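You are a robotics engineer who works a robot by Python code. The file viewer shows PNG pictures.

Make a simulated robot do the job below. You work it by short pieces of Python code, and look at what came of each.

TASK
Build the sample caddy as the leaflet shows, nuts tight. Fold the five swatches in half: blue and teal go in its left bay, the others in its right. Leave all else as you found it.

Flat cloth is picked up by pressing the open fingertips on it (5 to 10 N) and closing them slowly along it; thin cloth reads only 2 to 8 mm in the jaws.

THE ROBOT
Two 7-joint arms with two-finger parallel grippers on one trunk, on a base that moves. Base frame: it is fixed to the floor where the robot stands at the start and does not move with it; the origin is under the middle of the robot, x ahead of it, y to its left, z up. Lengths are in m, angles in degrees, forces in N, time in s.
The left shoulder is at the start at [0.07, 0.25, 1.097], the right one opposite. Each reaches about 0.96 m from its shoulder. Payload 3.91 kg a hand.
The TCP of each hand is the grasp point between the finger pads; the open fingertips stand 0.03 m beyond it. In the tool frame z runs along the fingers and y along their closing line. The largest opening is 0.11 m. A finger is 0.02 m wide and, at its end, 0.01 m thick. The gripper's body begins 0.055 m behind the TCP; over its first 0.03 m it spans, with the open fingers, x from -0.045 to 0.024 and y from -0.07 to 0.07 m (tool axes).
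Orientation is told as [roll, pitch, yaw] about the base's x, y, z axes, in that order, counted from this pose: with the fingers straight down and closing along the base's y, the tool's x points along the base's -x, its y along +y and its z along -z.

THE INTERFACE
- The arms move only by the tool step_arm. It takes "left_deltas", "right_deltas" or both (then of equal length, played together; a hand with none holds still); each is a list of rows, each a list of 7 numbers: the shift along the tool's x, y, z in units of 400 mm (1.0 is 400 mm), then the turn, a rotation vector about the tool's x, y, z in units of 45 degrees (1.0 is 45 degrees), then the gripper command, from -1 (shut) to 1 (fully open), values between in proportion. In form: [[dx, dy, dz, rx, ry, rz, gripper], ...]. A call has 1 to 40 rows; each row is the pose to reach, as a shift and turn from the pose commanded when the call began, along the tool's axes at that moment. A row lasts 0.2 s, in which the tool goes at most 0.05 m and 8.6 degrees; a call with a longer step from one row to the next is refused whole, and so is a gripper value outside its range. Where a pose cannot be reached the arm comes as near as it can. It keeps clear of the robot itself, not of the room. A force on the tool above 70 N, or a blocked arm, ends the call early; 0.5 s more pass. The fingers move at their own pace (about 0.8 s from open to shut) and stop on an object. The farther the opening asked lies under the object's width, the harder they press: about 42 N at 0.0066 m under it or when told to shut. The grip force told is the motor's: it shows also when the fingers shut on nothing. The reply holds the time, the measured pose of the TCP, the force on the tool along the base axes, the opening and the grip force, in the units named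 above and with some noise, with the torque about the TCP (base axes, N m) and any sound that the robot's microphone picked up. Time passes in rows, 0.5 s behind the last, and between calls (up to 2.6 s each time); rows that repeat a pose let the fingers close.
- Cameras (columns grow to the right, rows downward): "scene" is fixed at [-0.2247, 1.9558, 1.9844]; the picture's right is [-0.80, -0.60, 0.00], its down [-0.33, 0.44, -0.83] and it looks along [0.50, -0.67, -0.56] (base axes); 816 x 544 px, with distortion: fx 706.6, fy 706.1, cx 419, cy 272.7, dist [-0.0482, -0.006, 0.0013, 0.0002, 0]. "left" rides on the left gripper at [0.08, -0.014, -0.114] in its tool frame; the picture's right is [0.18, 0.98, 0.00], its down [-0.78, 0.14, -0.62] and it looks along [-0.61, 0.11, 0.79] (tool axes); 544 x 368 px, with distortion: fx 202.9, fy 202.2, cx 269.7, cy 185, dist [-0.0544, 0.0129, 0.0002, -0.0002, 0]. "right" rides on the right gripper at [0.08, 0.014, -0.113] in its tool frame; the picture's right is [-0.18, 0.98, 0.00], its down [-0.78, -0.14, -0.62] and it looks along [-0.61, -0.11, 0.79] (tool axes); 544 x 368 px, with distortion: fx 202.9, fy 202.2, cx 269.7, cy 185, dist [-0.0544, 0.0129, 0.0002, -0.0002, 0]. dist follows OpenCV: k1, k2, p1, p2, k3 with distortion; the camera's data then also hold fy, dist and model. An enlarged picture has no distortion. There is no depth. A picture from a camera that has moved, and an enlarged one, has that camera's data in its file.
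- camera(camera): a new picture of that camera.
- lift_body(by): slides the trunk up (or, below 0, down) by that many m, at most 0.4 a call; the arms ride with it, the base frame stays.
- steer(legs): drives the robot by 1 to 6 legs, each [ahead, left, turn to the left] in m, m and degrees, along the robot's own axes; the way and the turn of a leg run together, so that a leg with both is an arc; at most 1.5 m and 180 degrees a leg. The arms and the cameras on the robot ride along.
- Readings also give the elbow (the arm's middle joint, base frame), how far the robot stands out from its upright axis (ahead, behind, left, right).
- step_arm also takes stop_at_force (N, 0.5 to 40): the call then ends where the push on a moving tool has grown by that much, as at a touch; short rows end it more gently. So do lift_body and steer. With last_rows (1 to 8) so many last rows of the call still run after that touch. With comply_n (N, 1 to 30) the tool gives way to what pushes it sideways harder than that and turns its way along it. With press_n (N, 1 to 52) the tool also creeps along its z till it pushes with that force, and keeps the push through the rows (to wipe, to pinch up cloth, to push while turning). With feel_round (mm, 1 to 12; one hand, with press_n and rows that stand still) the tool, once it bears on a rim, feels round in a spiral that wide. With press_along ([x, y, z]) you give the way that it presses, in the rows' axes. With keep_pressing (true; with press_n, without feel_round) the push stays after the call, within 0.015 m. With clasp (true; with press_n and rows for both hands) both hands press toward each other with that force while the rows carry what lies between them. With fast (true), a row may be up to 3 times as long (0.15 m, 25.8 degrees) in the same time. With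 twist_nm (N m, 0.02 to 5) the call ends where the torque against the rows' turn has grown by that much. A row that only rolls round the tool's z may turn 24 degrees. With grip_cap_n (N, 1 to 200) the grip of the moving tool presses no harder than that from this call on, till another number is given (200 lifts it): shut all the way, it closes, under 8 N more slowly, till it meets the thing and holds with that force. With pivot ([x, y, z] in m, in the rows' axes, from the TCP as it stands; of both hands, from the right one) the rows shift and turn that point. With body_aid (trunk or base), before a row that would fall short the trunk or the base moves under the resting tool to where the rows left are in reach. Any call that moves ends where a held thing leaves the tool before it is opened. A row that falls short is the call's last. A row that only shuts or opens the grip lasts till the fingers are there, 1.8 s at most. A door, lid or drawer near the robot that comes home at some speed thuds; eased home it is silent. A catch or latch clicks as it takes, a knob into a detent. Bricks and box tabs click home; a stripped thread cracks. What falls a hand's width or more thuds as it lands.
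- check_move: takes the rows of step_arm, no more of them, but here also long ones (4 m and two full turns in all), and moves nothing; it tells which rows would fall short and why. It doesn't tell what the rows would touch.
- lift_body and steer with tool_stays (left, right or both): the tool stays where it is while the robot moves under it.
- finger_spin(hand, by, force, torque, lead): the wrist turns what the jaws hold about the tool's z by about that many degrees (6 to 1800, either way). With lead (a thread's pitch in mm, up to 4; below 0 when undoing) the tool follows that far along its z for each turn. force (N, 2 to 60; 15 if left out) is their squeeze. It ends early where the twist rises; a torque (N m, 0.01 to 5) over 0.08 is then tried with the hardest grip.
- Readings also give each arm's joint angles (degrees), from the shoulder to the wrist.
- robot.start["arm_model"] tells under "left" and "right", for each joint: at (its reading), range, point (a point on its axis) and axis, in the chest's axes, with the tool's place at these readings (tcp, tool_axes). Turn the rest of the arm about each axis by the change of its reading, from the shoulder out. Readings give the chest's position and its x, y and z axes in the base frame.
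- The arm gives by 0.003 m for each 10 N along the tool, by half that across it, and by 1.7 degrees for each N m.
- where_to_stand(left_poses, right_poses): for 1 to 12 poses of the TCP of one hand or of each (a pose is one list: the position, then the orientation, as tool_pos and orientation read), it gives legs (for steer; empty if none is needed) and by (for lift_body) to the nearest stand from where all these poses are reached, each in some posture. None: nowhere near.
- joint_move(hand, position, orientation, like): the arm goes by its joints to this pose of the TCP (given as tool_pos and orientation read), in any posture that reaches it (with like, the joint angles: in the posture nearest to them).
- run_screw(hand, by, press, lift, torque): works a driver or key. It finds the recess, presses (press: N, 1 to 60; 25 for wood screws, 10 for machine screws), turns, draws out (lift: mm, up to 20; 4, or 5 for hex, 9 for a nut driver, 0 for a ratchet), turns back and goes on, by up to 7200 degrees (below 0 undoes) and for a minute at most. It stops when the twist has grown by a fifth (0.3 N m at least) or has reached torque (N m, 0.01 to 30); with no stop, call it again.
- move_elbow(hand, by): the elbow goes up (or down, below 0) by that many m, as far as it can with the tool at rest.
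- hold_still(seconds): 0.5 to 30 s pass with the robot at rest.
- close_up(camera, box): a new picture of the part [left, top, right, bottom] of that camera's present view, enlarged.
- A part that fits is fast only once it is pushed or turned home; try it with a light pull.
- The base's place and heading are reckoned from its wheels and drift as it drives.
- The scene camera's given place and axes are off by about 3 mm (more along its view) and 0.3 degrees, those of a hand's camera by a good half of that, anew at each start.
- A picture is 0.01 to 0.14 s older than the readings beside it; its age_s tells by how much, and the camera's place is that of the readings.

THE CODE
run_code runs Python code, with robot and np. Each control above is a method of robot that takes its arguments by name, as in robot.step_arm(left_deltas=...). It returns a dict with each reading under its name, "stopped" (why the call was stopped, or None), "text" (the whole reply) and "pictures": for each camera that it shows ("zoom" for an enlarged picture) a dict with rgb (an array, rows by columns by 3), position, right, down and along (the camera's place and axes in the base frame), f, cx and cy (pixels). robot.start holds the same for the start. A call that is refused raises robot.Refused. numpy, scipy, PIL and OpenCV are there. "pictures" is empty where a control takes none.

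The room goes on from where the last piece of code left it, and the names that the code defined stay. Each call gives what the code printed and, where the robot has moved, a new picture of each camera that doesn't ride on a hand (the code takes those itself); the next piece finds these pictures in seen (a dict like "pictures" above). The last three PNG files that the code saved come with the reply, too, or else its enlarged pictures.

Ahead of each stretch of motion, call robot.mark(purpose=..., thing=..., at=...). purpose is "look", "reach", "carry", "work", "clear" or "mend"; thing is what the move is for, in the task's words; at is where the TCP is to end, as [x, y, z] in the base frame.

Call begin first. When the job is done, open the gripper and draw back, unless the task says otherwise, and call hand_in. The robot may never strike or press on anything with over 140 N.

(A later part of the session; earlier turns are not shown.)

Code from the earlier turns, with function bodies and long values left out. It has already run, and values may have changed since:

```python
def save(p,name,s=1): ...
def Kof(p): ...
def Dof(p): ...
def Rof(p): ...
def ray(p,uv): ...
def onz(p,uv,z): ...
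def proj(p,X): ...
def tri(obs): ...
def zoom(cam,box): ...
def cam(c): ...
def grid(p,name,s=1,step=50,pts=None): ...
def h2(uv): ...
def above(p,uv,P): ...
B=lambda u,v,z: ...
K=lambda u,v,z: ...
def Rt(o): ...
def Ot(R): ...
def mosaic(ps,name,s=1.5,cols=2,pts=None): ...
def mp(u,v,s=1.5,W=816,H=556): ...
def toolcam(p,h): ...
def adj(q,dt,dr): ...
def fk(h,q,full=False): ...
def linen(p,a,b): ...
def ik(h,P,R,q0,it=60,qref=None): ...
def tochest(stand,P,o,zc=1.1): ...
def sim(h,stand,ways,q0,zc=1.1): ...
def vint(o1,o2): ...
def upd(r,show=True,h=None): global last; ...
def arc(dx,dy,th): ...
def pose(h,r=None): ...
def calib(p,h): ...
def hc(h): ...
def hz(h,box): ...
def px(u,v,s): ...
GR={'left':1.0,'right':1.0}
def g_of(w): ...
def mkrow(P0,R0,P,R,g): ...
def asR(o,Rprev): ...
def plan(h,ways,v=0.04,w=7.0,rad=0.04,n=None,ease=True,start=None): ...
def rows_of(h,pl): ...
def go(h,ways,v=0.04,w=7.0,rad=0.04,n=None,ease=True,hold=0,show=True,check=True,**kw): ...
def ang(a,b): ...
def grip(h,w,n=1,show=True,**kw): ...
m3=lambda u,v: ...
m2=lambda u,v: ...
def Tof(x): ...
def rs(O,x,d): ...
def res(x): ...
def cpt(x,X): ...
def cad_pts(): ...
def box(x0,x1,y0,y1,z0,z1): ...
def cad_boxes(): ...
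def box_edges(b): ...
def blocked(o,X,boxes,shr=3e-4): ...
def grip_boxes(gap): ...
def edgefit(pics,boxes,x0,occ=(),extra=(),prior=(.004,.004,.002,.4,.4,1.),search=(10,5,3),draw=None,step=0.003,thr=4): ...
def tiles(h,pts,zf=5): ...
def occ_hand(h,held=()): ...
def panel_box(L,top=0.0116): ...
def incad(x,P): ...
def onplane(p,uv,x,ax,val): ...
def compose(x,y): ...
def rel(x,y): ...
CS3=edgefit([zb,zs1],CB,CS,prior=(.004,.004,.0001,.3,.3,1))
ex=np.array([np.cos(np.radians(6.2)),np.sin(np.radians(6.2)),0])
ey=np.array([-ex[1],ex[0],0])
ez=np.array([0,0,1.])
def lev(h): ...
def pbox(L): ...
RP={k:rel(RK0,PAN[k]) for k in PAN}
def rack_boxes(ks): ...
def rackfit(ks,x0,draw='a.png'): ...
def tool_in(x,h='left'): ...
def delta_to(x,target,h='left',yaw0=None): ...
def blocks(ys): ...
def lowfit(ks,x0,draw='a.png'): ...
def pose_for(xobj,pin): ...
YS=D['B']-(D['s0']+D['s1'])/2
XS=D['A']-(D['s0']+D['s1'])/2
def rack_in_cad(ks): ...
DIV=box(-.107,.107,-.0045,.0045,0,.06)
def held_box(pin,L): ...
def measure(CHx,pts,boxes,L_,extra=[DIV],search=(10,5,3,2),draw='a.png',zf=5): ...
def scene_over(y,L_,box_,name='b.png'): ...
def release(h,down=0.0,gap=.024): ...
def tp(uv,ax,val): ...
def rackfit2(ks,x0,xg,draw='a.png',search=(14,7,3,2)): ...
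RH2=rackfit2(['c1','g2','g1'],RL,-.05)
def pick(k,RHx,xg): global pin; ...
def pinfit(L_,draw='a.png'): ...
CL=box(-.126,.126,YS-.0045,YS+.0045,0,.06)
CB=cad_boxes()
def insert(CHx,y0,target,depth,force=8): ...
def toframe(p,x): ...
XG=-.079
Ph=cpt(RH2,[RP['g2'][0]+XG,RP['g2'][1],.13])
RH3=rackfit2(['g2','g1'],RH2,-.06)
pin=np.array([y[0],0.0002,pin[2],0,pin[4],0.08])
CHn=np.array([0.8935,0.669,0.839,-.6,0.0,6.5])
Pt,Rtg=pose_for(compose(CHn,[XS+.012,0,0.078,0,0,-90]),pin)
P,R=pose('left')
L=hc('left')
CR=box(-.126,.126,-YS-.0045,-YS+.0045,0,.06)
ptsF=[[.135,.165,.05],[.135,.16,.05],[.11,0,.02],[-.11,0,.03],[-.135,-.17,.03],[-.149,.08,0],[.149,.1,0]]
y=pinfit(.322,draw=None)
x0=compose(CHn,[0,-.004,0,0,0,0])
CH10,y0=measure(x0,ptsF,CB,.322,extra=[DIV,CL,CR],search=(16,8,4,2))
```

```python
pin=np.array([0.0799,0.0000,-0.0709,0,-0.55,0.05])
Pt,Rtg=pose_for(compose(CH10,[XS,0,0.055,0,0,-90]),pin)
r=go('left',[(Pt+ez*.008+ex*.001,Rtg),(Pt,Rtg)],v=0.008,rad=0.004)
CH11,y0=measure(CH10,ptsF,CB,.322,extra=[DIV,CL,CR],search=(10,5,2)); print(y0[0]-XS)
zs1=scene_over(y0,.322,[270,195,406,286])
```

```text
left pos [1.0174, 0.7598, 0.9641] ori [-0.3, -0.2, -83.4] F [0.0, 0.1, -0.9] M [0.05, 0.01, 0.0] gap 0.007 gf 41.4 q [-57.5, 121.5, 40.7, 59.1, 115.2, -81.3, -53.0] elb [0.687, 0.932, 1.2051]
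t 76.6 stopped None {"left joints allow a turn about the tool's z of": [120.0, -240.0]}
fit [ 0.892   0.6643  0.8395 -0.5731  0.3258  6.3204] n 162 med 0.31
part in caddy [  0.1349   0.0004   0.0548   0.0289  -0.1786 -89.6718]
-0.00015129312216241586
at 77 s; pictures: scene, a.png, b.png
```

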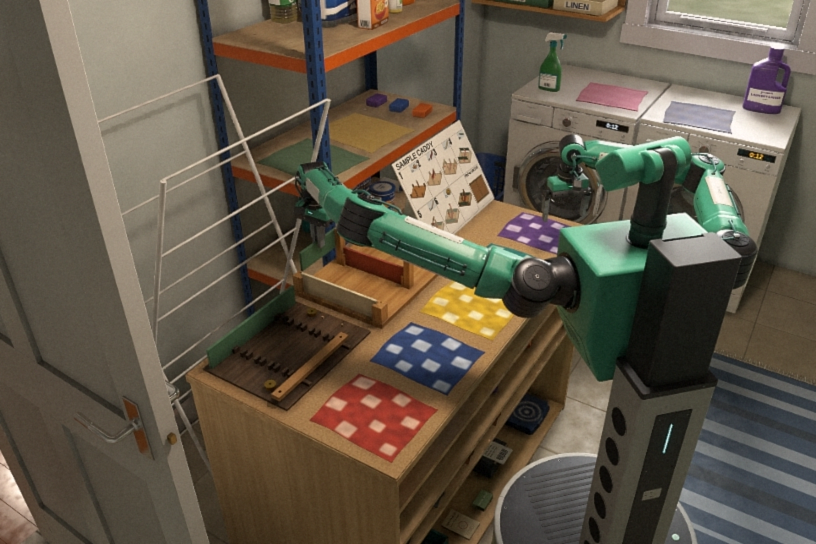

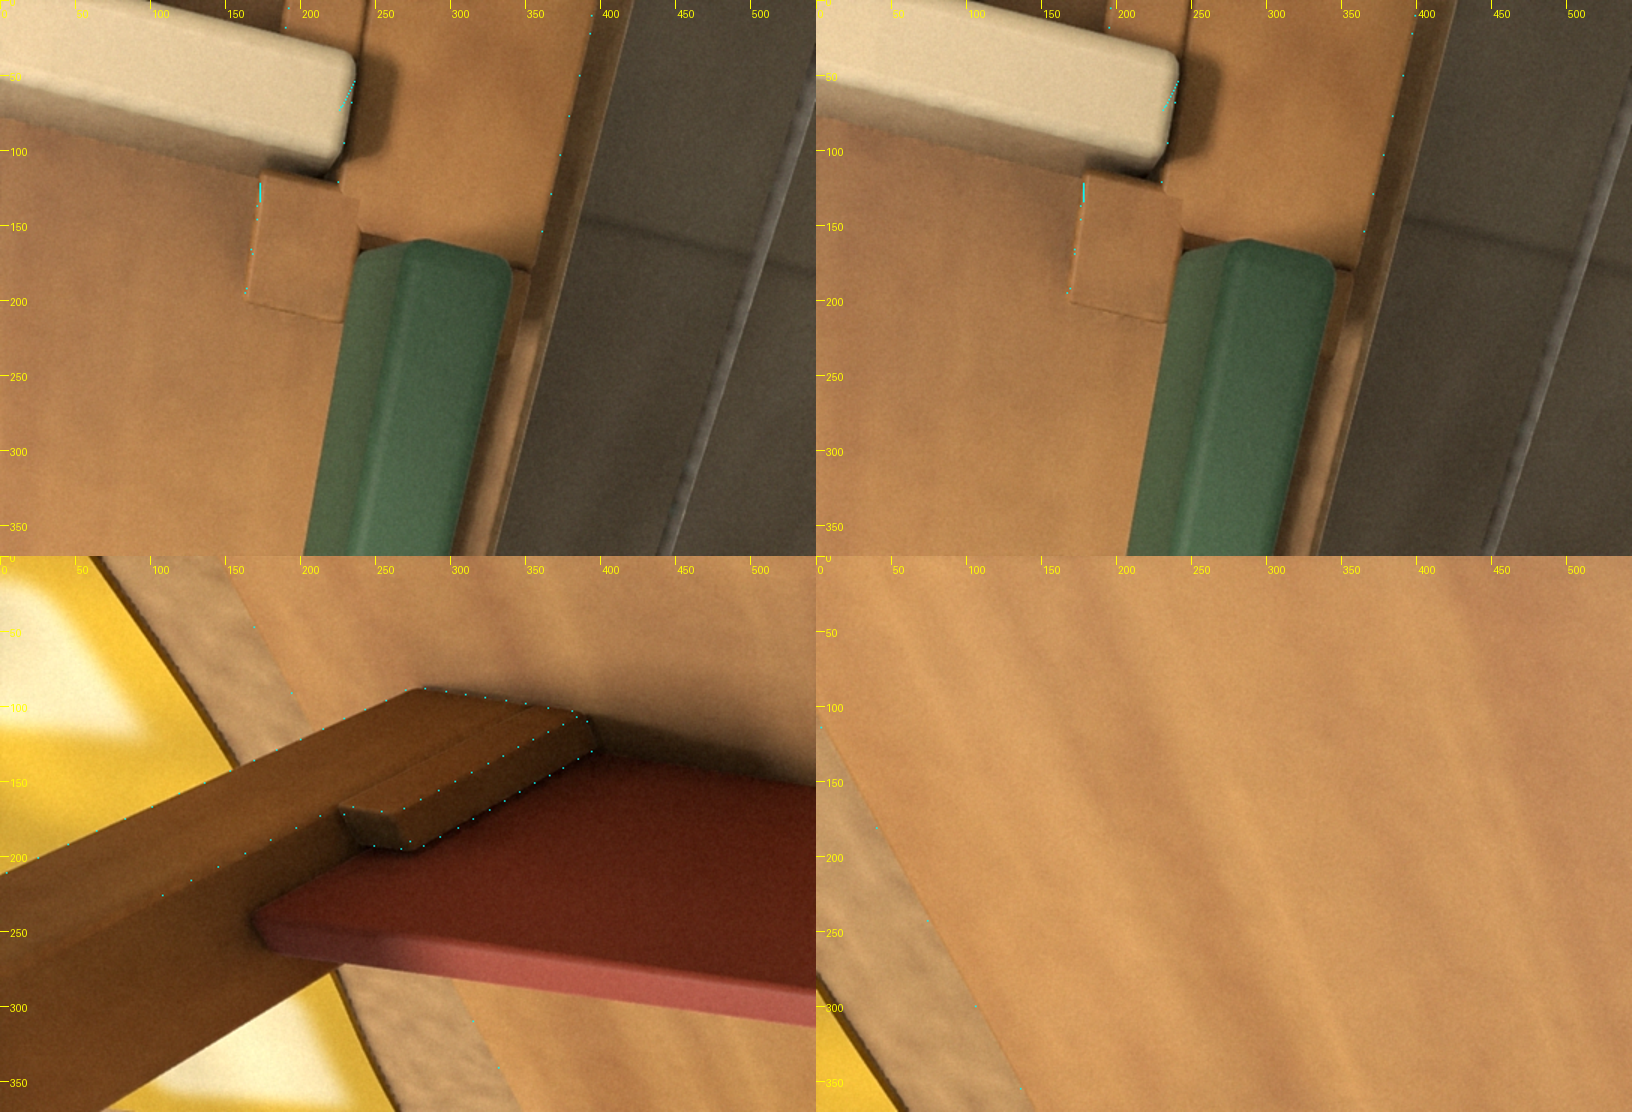

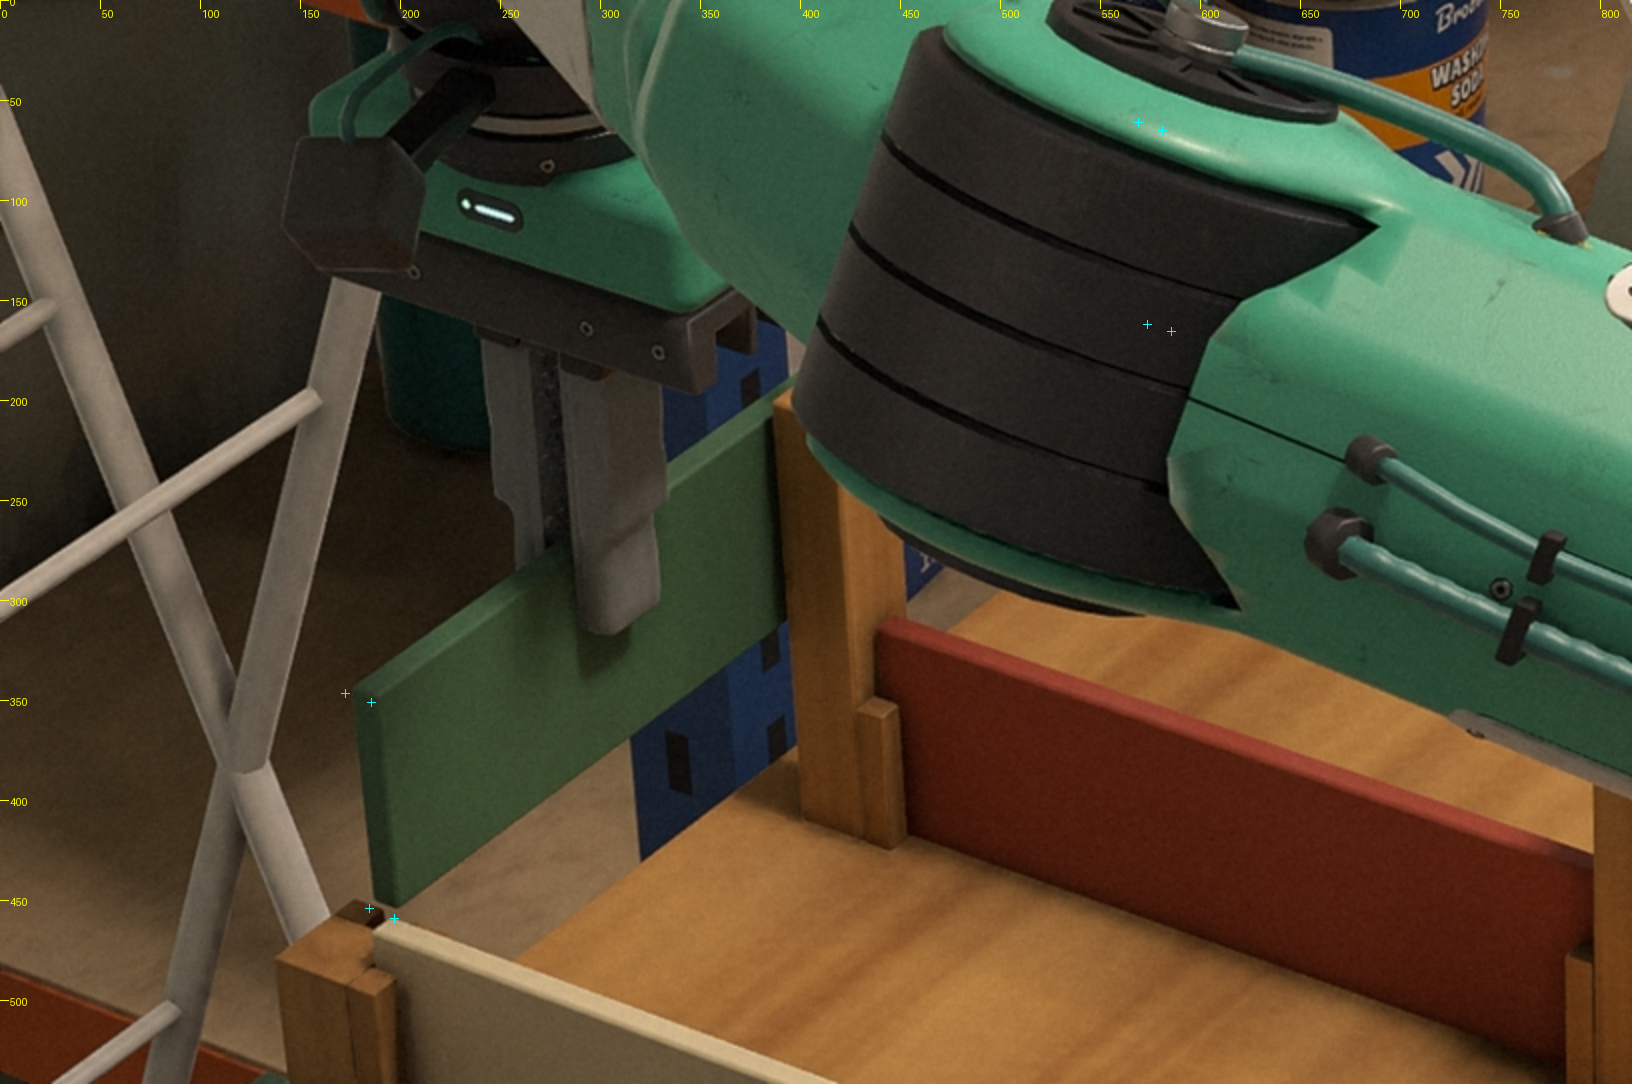

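```python
yy=y0.copy(); yy[0]=XS-.0004; yy[5]=-89.77
for q in ((374,902),(398,909),(352,686),(378,694),(790,378),(790,398),(788,620),(600,763),(500,600)):
    print(q,onplane(zs1,m2(*q),CS3,0,XS-.0008+(.0038 if q in ((374,902),(352,686),(790,378),(500,600)) else -.0038)))
print(cpt(y0,[[-.161,0,0],[0,0,0],[.161,0,0]]))
```

```text
(374, 902) [0.1381 0.1594 0.055 ]
(398, 909) [0.1305 0.1597 0.0559]
(352, 686) [0.1381 0.1589 0.1148]
(378, 694) [0.1305 0.1588 0.1151]
(790, 378) [ 0.1381 -0.0089  0.1143]
(790, 398) [0.1305 0.001  0.1159]
(788, 620) [0.1305 0.008  0.0558]
(600, 763) [0.1305 0.0833 0.0549]
(500, 600) [0.1381 0.105  0.11  ]
[[ 0.134   0.1614  0.0543]
 [ 0.1349  0.0004  0.0548]
 [ 0.1358 -0.1606  0.0553]]
at 77 s; pictures: none, as the robot has not moved
```

```python
robot.mark(purpose='work',thing='first green panel (slide into the back slots)',at=(pose('left')[0]-ez*.055).tolist())
yy[1]=-.0002
r=insert(CH11,yy,(XS+.0001,0,-90.02),0.0125,force=3)
Z=tiles('left',cpt(CH11,[[.135,.165,.05]]),zf=5)[0]; grid(Z,'a.png',1.5)
```

```text
left pos [1.0185, 0.7597, 0.9514] ori [-0.4, -0.2, -83.9] F [-0.3, 0.0, -1.0] M [0.07, -0.04, 0.01] gap 0.007 gf 42.1 q [-57.0, 122.7, 36.4, 59.0, 118.3, -78.7, -54.4] elb [0.689, 0.9262, 1.2088]
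t 78.2 stopped None {"left joints allow a turn about the tool's z of": [120.0, -240.0]}
part z now [  0.1352   0.0003   0.0421  -0.0761  -0.1756 -90.1708]
at 78 s; pictures: scene, a.png
```

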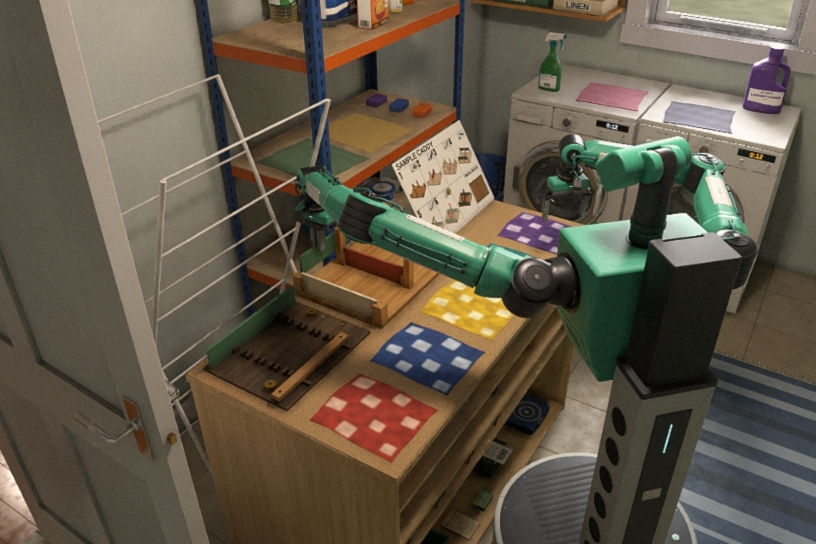

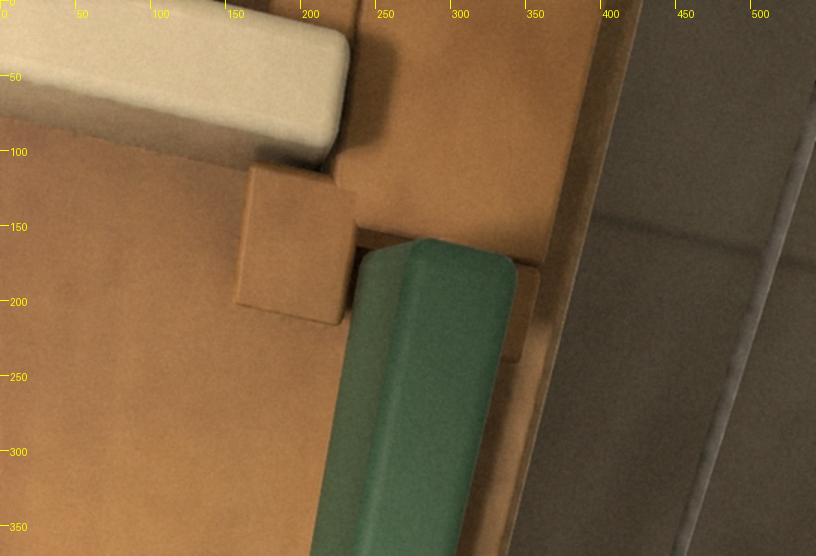

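```python
def slide(CHx,depth,force=7):
    t,Rc=Tof(CHx); P,R=pose('left')
    pl=[(P-Rc[:,2]*s,R,GR['left']) for s in np.r_[np.arange(.005,depth,.005),depth]]
    r=upd(robot.step_arm(left_deltas=rows_of('left',pl),stop_at_force=force),h='left')
    print('part now',rel(CHx,compose(lev('left'),pin))); return r
r=slide(CH11,.049)
```

```text
left pos [1.0189, 0.7597, 0.9082] ori [-0.4, -0.3, -83.7] F [0.1, 0.6, 2.1] M [-0.01, 0.05, 0.03] gap 0.007 gf 41.8 q [-60.0, 123.7, 32.5, 59.2, 121.8, -72.9, -55.3] elb [0.6941, 0.9179, 1.201]
t 81.0 stopped stopped in row 10 (left hand): the force on the tool changed by as much as was asked; the commanded pose now lies on the row's line, as far along as the tool got {"left joints allow a turn about the tool's z of": [120.0, -240.0], 'stopped in row 10 (left hand)': "the force on the tool changed by as much as was asked; the commanded pose now lies on the row's line, as far along as the tool got"}
part now [  0.1362   0.0006  -0.001   -0.0742  -0.2768 -89.9714]
at 81 s; pictures: scene
```

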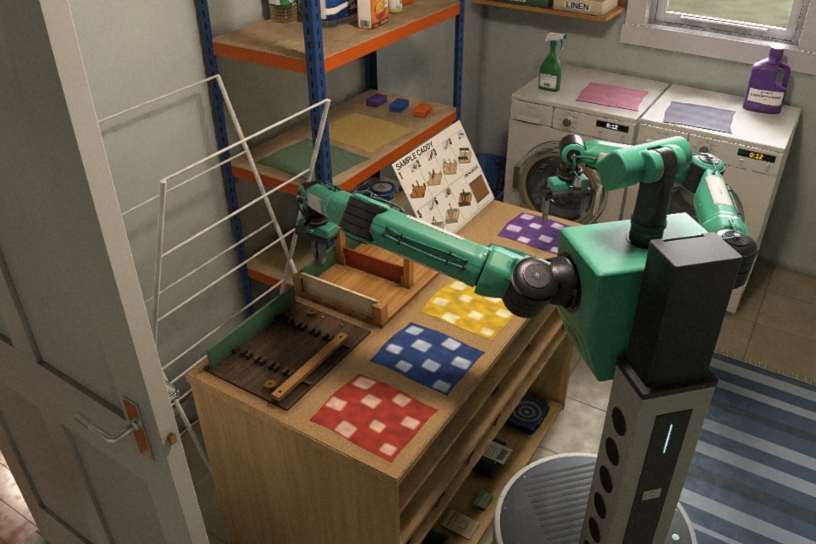

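```python
robot.mark(purpose='clear',thing='first green panel',at=[1.019,0.76,0.96])
release('left',0,.024)
Ph=cpt(RH3,[RP['g1'][0]+XG,RP['g1'][1],.125]); print(Ph)
robot.mark(purpose='reach',thing='second green panel',at=(Ph-ez*.053).tolist())
P,R=pose('left')
r=go('left',[((P[0],P[1],0.96),R),(Ph,RH3[3:],.024)],v=0.045,w=8,rad=0.02)
RH4=rackfit2(['g1'],RH3,-.06); print(tool_in(RH4))
```

```text
left pos [1.0183, 0.7598, 0.9076] ori [-0.5, -0.2, -83.7] F [0.3, 0.0, 0.1] M [0.01, 0.05, 0.0] gap 0.0239 gf 0.0 q [-60.0, 123.6, 32.5, 59.3, 121.7, -72.9, -55.3] elb [0.6941, 0.9179, 1.201]
t 81.6 stopped None {'left_mean force': [0.13, 0.2, 0.59], 'right_mean force': [0.37, -0.02, 0.12], "left joints allow a turn about the tool's z of": [120.0, -240.0]}
[0.9593 1.14   0.9523]
left pos [0.9599, 1.1398, 0.9532] ori [0.6, -0.6, -83.1] F [0.1, -0.4, 0.1] M [0.08, 0.01, 0.01] gap 0.0239 gf 0.0 q [-12.4, 87.8, 27.0, 48.6, 79.3, -98.6, -87.3] elb [0.5901, 1.095, 1.0901]
t 85.2 stopped None {"left joints allow a turn about the tool's z of": [80.0, -260.0]}
fit [  0.834    1.0551   0.8288  -0.1136  -0.8179 -83.6443] n 462 med 0.44
[-0.0685  0.1343  0.1256  0.7214  0.2168  0.5447]
at 85 s; pictures: scene, a.png
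```

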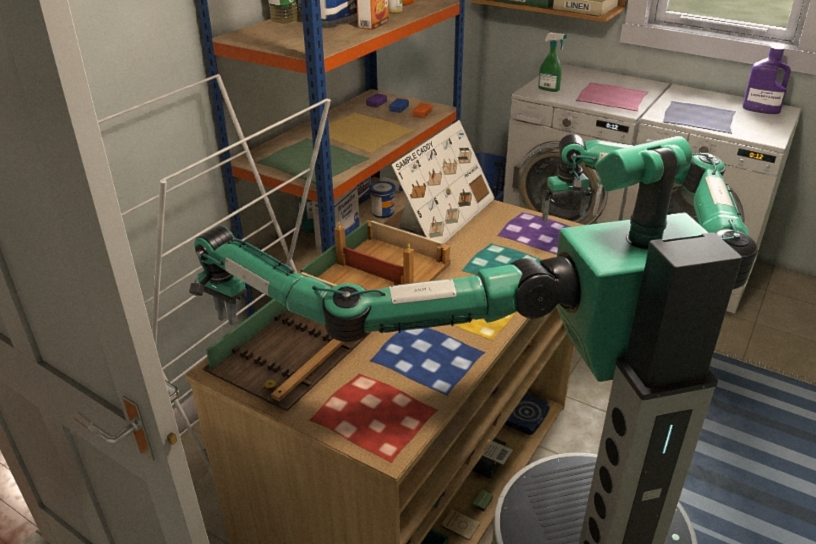

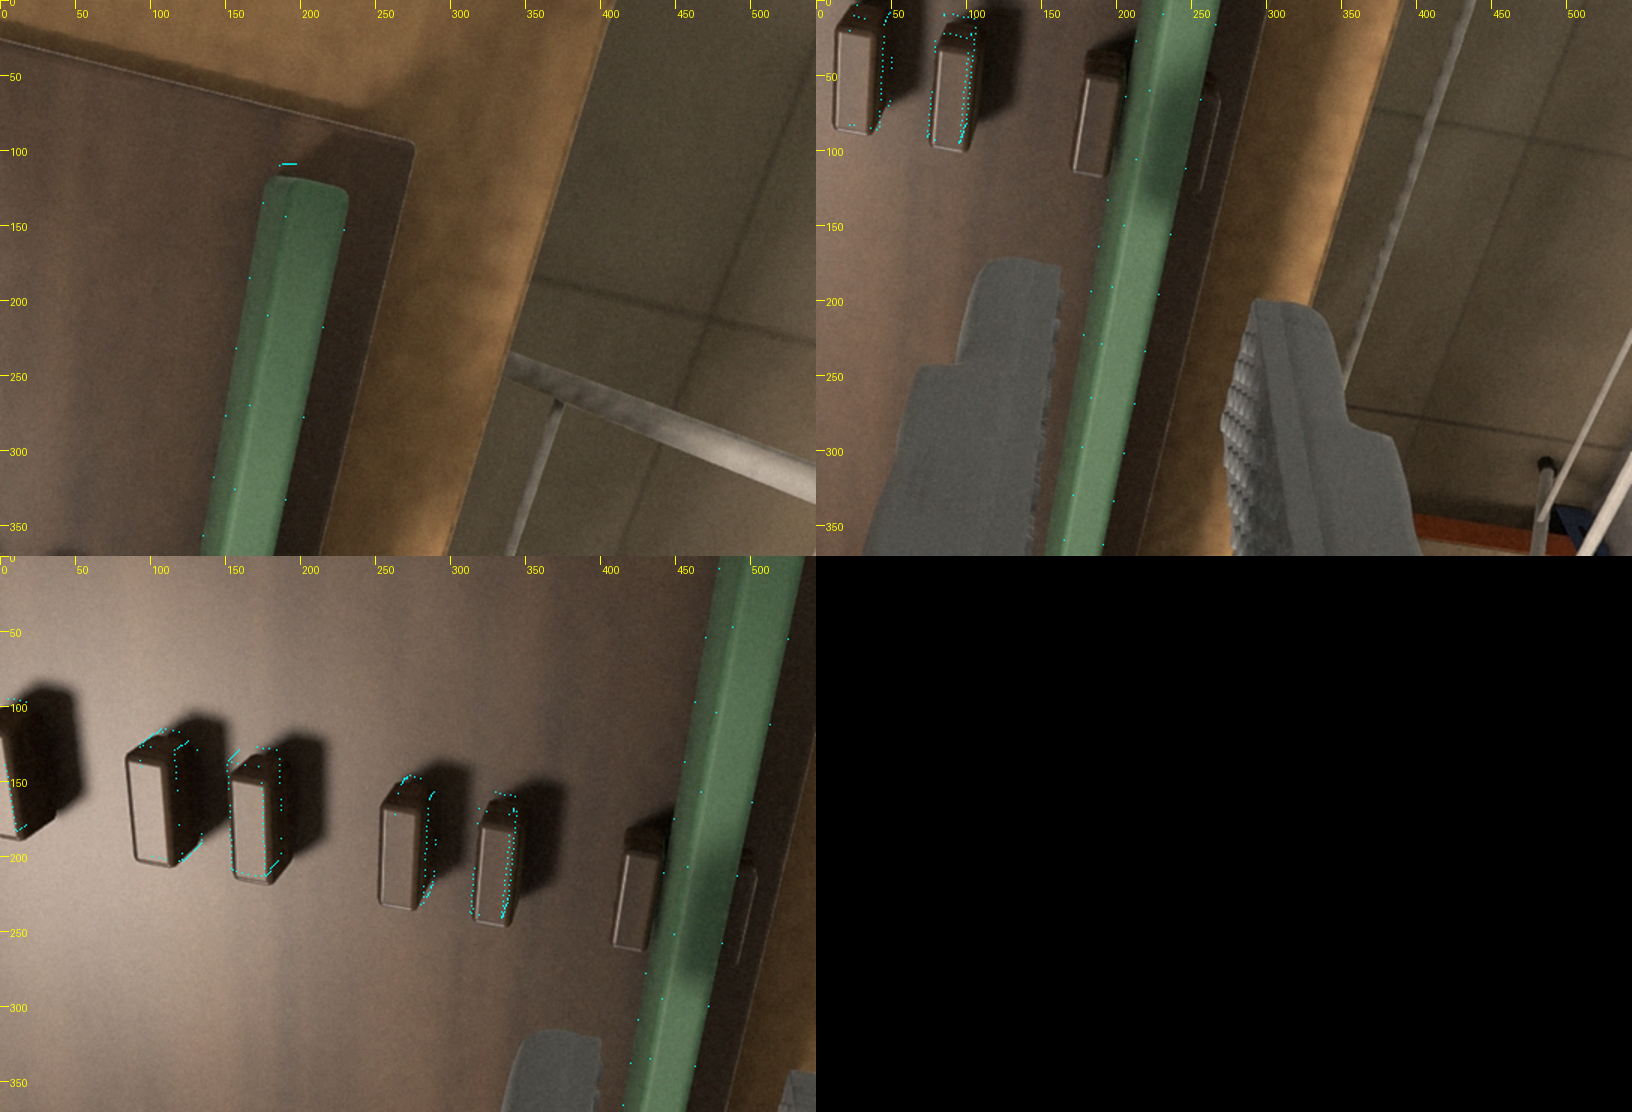

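```python
RH4=compose(RH4,[.0018,0,0,0,0,0]); RH4[3]=0.1; RH4[5]=-83.4
pick('g1',RH4,XG); y=pinfit(.322,draw='b.png')
pin=np.array([y[0],0.0,pin[2],0,pin[4],0.05])
CHn=np.array([0.892,0.6655,0.839,-.6,0.3,6.4])
Pt,Rtg=pose_for(compose(CHn,[-XS-.012,0,0.078,0,0,-90]),pin); print(Pt,Ot(Rtg))
robot.mark(purpose='carry',thing='second green panel',at=(Pt-ez*.078+ex*.012).tolist())
P,R=pose('left')
r=go('left',[(P+ez*.092,R),(Pt+ey*.23+ez*.006,Rtg),(Pt,Rtg)],v=0.04,w=8,rad=0.03)
L=hc('left'); grid(L,'a.png',2.5,pts=cpt(CHn,cad_pts()))
```

```text
left pos [0.9597, 1.1362, 0.899] ori [0.0, -0.8, -83.6] F [0.3, -0.1, 0.1] M [0.01, -0.02, 0.01] gap 0.007 gf 42.1 q [-14.2, 86.1, 21.4, 49.1, 83.2, -92.7, -87.1] elb [0.5879, 1.097, 1.0761]
t 87.1 stopped None {"left joints allow a turn about the tool's z of": [80.0, -260.0]}
pin by pose [ 0.0787  0.0007 -0.0708  0.1028 -0.0178  0.1928]
fit [  0.9686   1.0568   0.8292   0.14    -1.1729 -83.5666] n 60 med 0.3
pin by picture [ 0.0789 -0.     -0.0709  0.1405 -0.3729  0.0334]
[0.7377 0.7291 0.9878] [ -0.2995  -0.5825 -83.647 ]
left pos [0.7367, 0.7294, 0.9895] ori [-0.2, -0.6, -83.5] F [0.2, 0.2, -1.1] M [0.04, 0.03, 0.0] gap 0.007 gf 41.7 q [-45.4, 94.4, 56.8, 120.4, 98.6, -97.5, -10.3] elb [0.6081, 1.077, 1.126]
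t 91.5 stopped None {"left joints allow a turn about the tool's z of": [160.0, -180.0]}
at 92 s; pictures: scene, b.png, a.png
```

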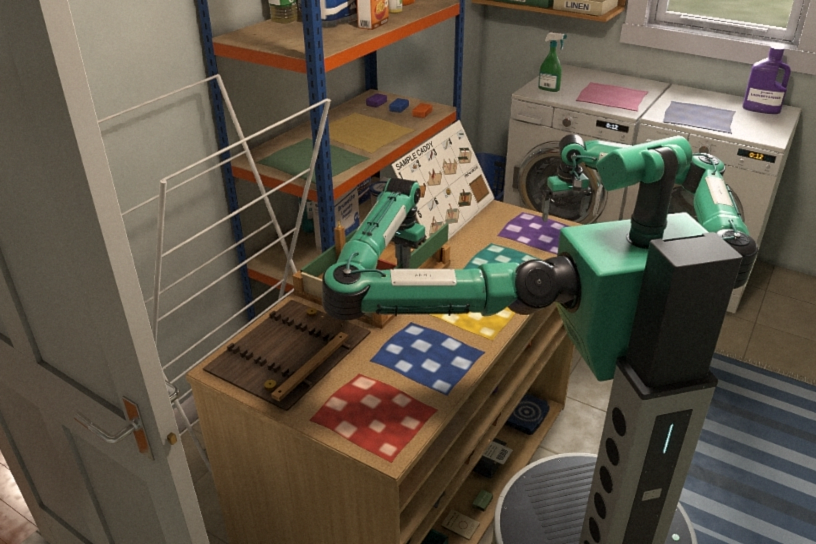

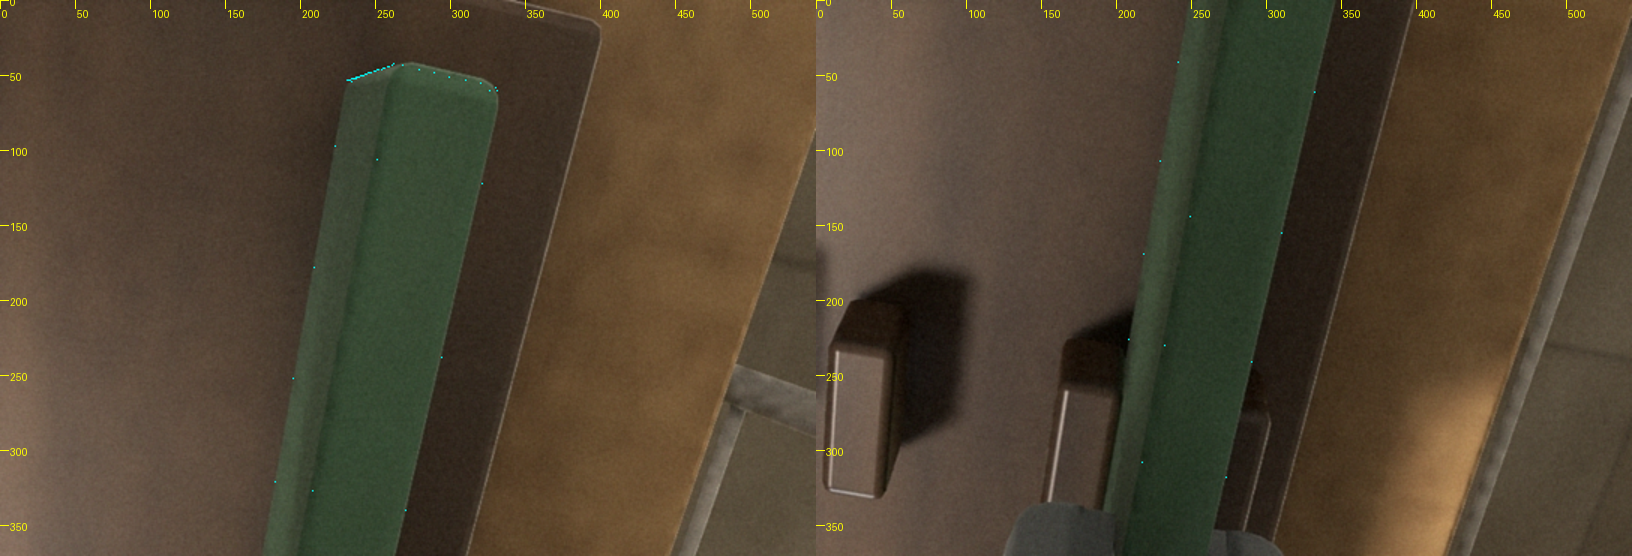

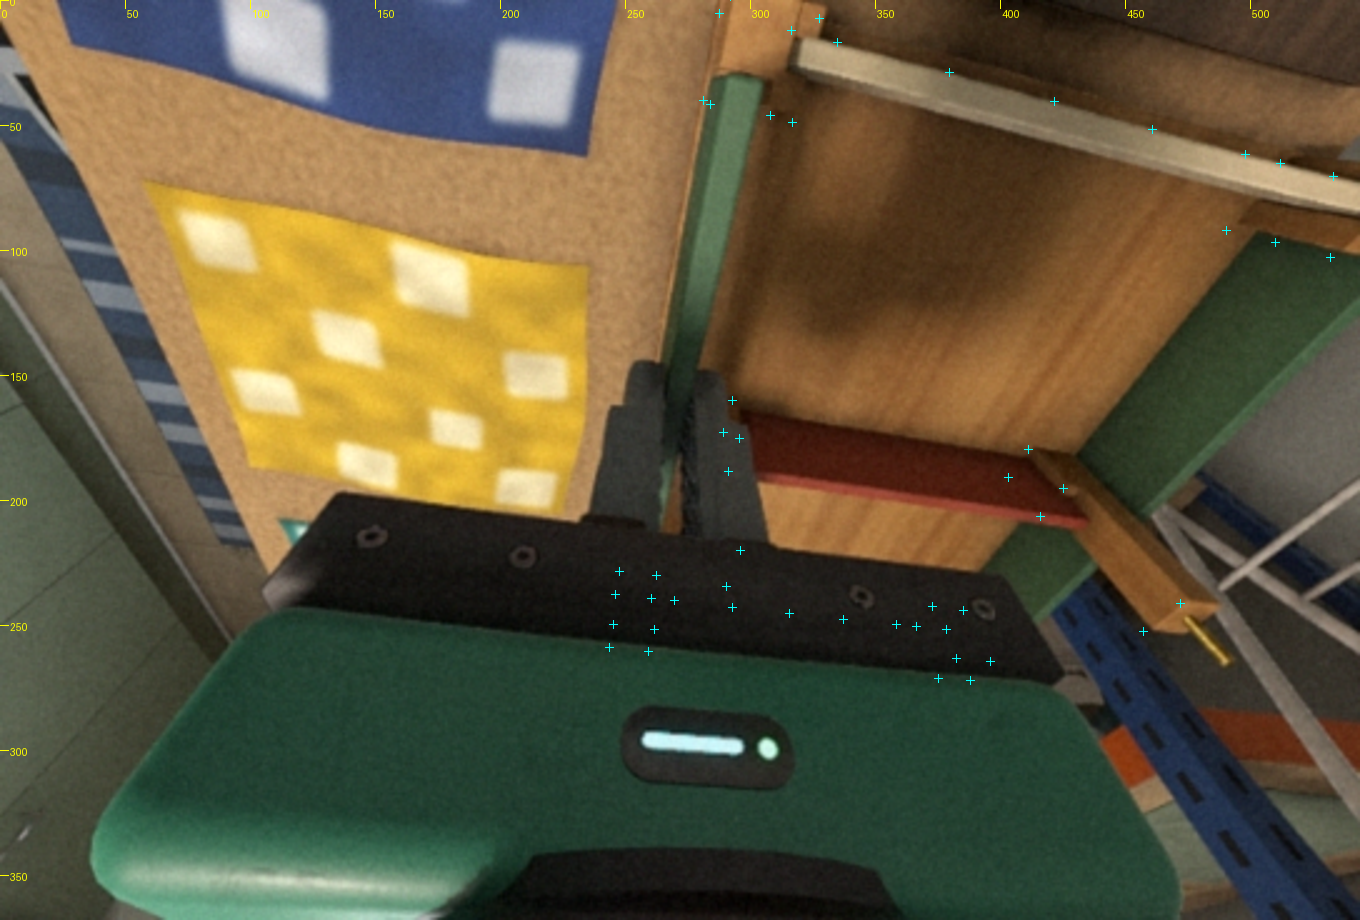

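```python
GF=box(XS-.0045,XS+.0045,-.161,.161,0,.06)
ptsN=[[-.135,.165,.05],[.11,0,.02],[.118,0,.1],[.125,.16,.03],[-.15,.08,0]]
x0=compose(CHn,[0.003,.002,0,0,0,0])
CH12,y0=measure(x0,ptsN,CB,.322,extra=[DIV,CL,CR,GF],search=(22,12,6,3,2)); print(y0[0]+XS)
zs1=scene_over(y0,.322,[340,205,476,296])
```

```text
fit [ 0.893   0.6688  0.8404 -0.5348  0.4864  6.5963] n 315 med 0.55
part in caddy [ -0.1493  -0.0022   0.0779   0.2854  -0.0824 -90.0515]
-0.014257426404316043
at 92 s; pictures: a.png, b.png
```

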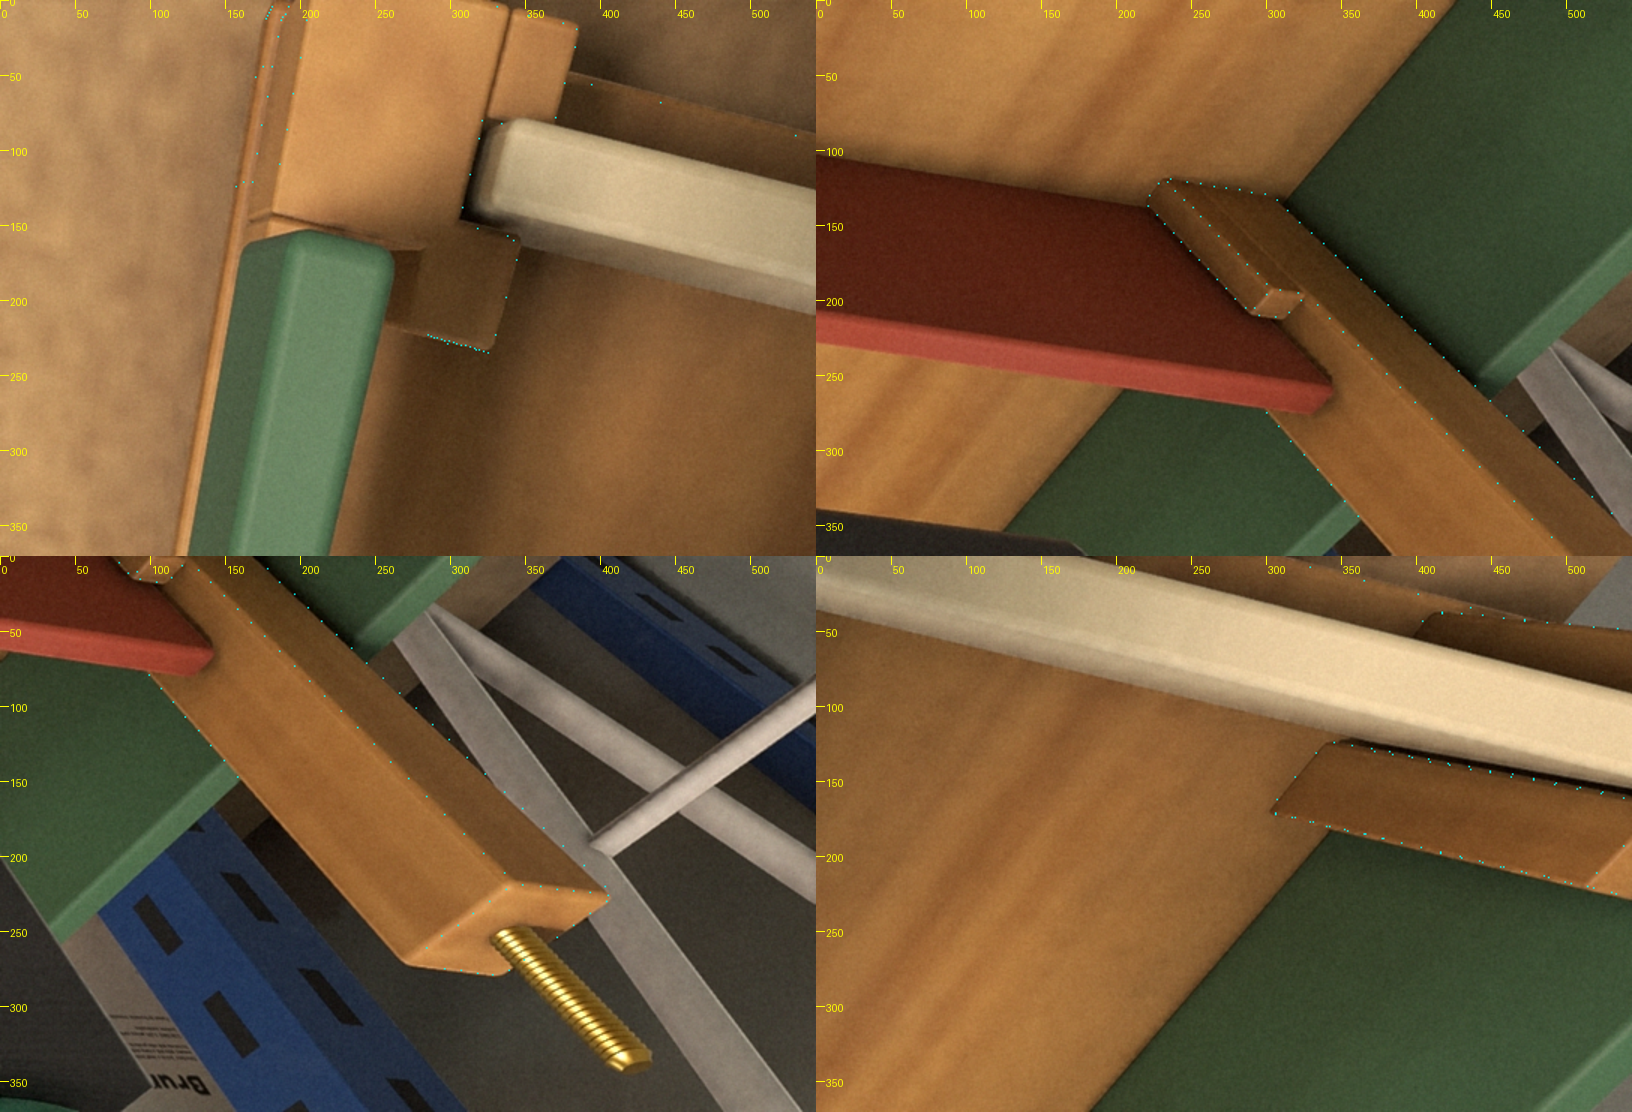

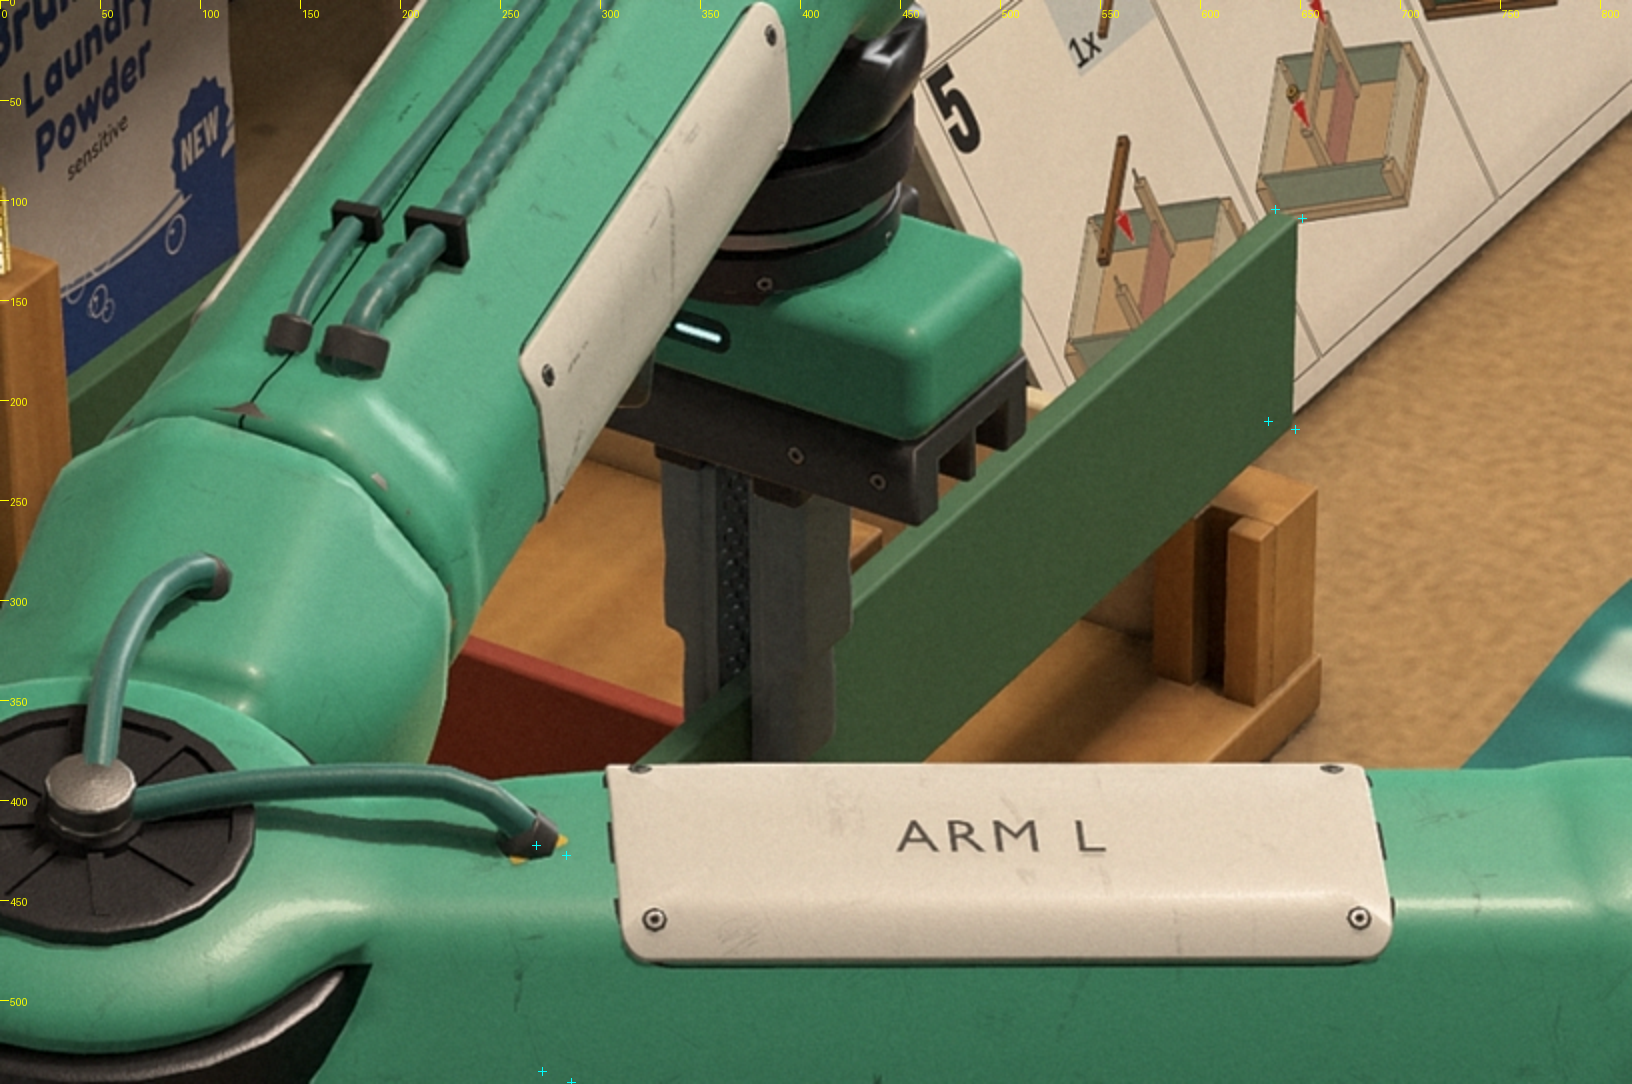

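```python
Pt,Rtg=pose_for(compose(CH12,[-XS,0,0.055,0,0,-90]),pin)
r=go('left',[(Pt+ez*.008-ex*.001,Rtg),(Pt,Rtg)],v=0.008,rad=0.004)
CH13,y0=measure(CH12,ptsN,CB,.322,extra=[DIV,CL,CR,GF],search=(10,5,2)); print(y0[0]+XS)
zs1=scene_over(y0,.322,[340,205,476,296])
```

```text
left pos [0.7518, 0.733, 0.966] ori [-0.7, -0.8, -83.5] F [0.1, 0.5, -0.8] M [0.01, 0.03, 0.0] gap 0.007 gf 42.3 q [-47.1, 94.2, 54.5, 118.2, 96.7, -94.4, -12.9] elb [0.6081, 1.078, 1.123]
t 93.8 stopped None {"left joints allow a turn about the tool's z of": [160.0, -180.0]}
fit [ 0.8926  0.6691  0.8411 -0.482   0.7651  6.5171] n 237 med 0.49
part in caddy [ -0.1343  -0.0008   0.0534   0.0646  -0.3356 -89.9778]
0.0008002317584925867
at 94 s; pictures: scene, a.png, b.png
```

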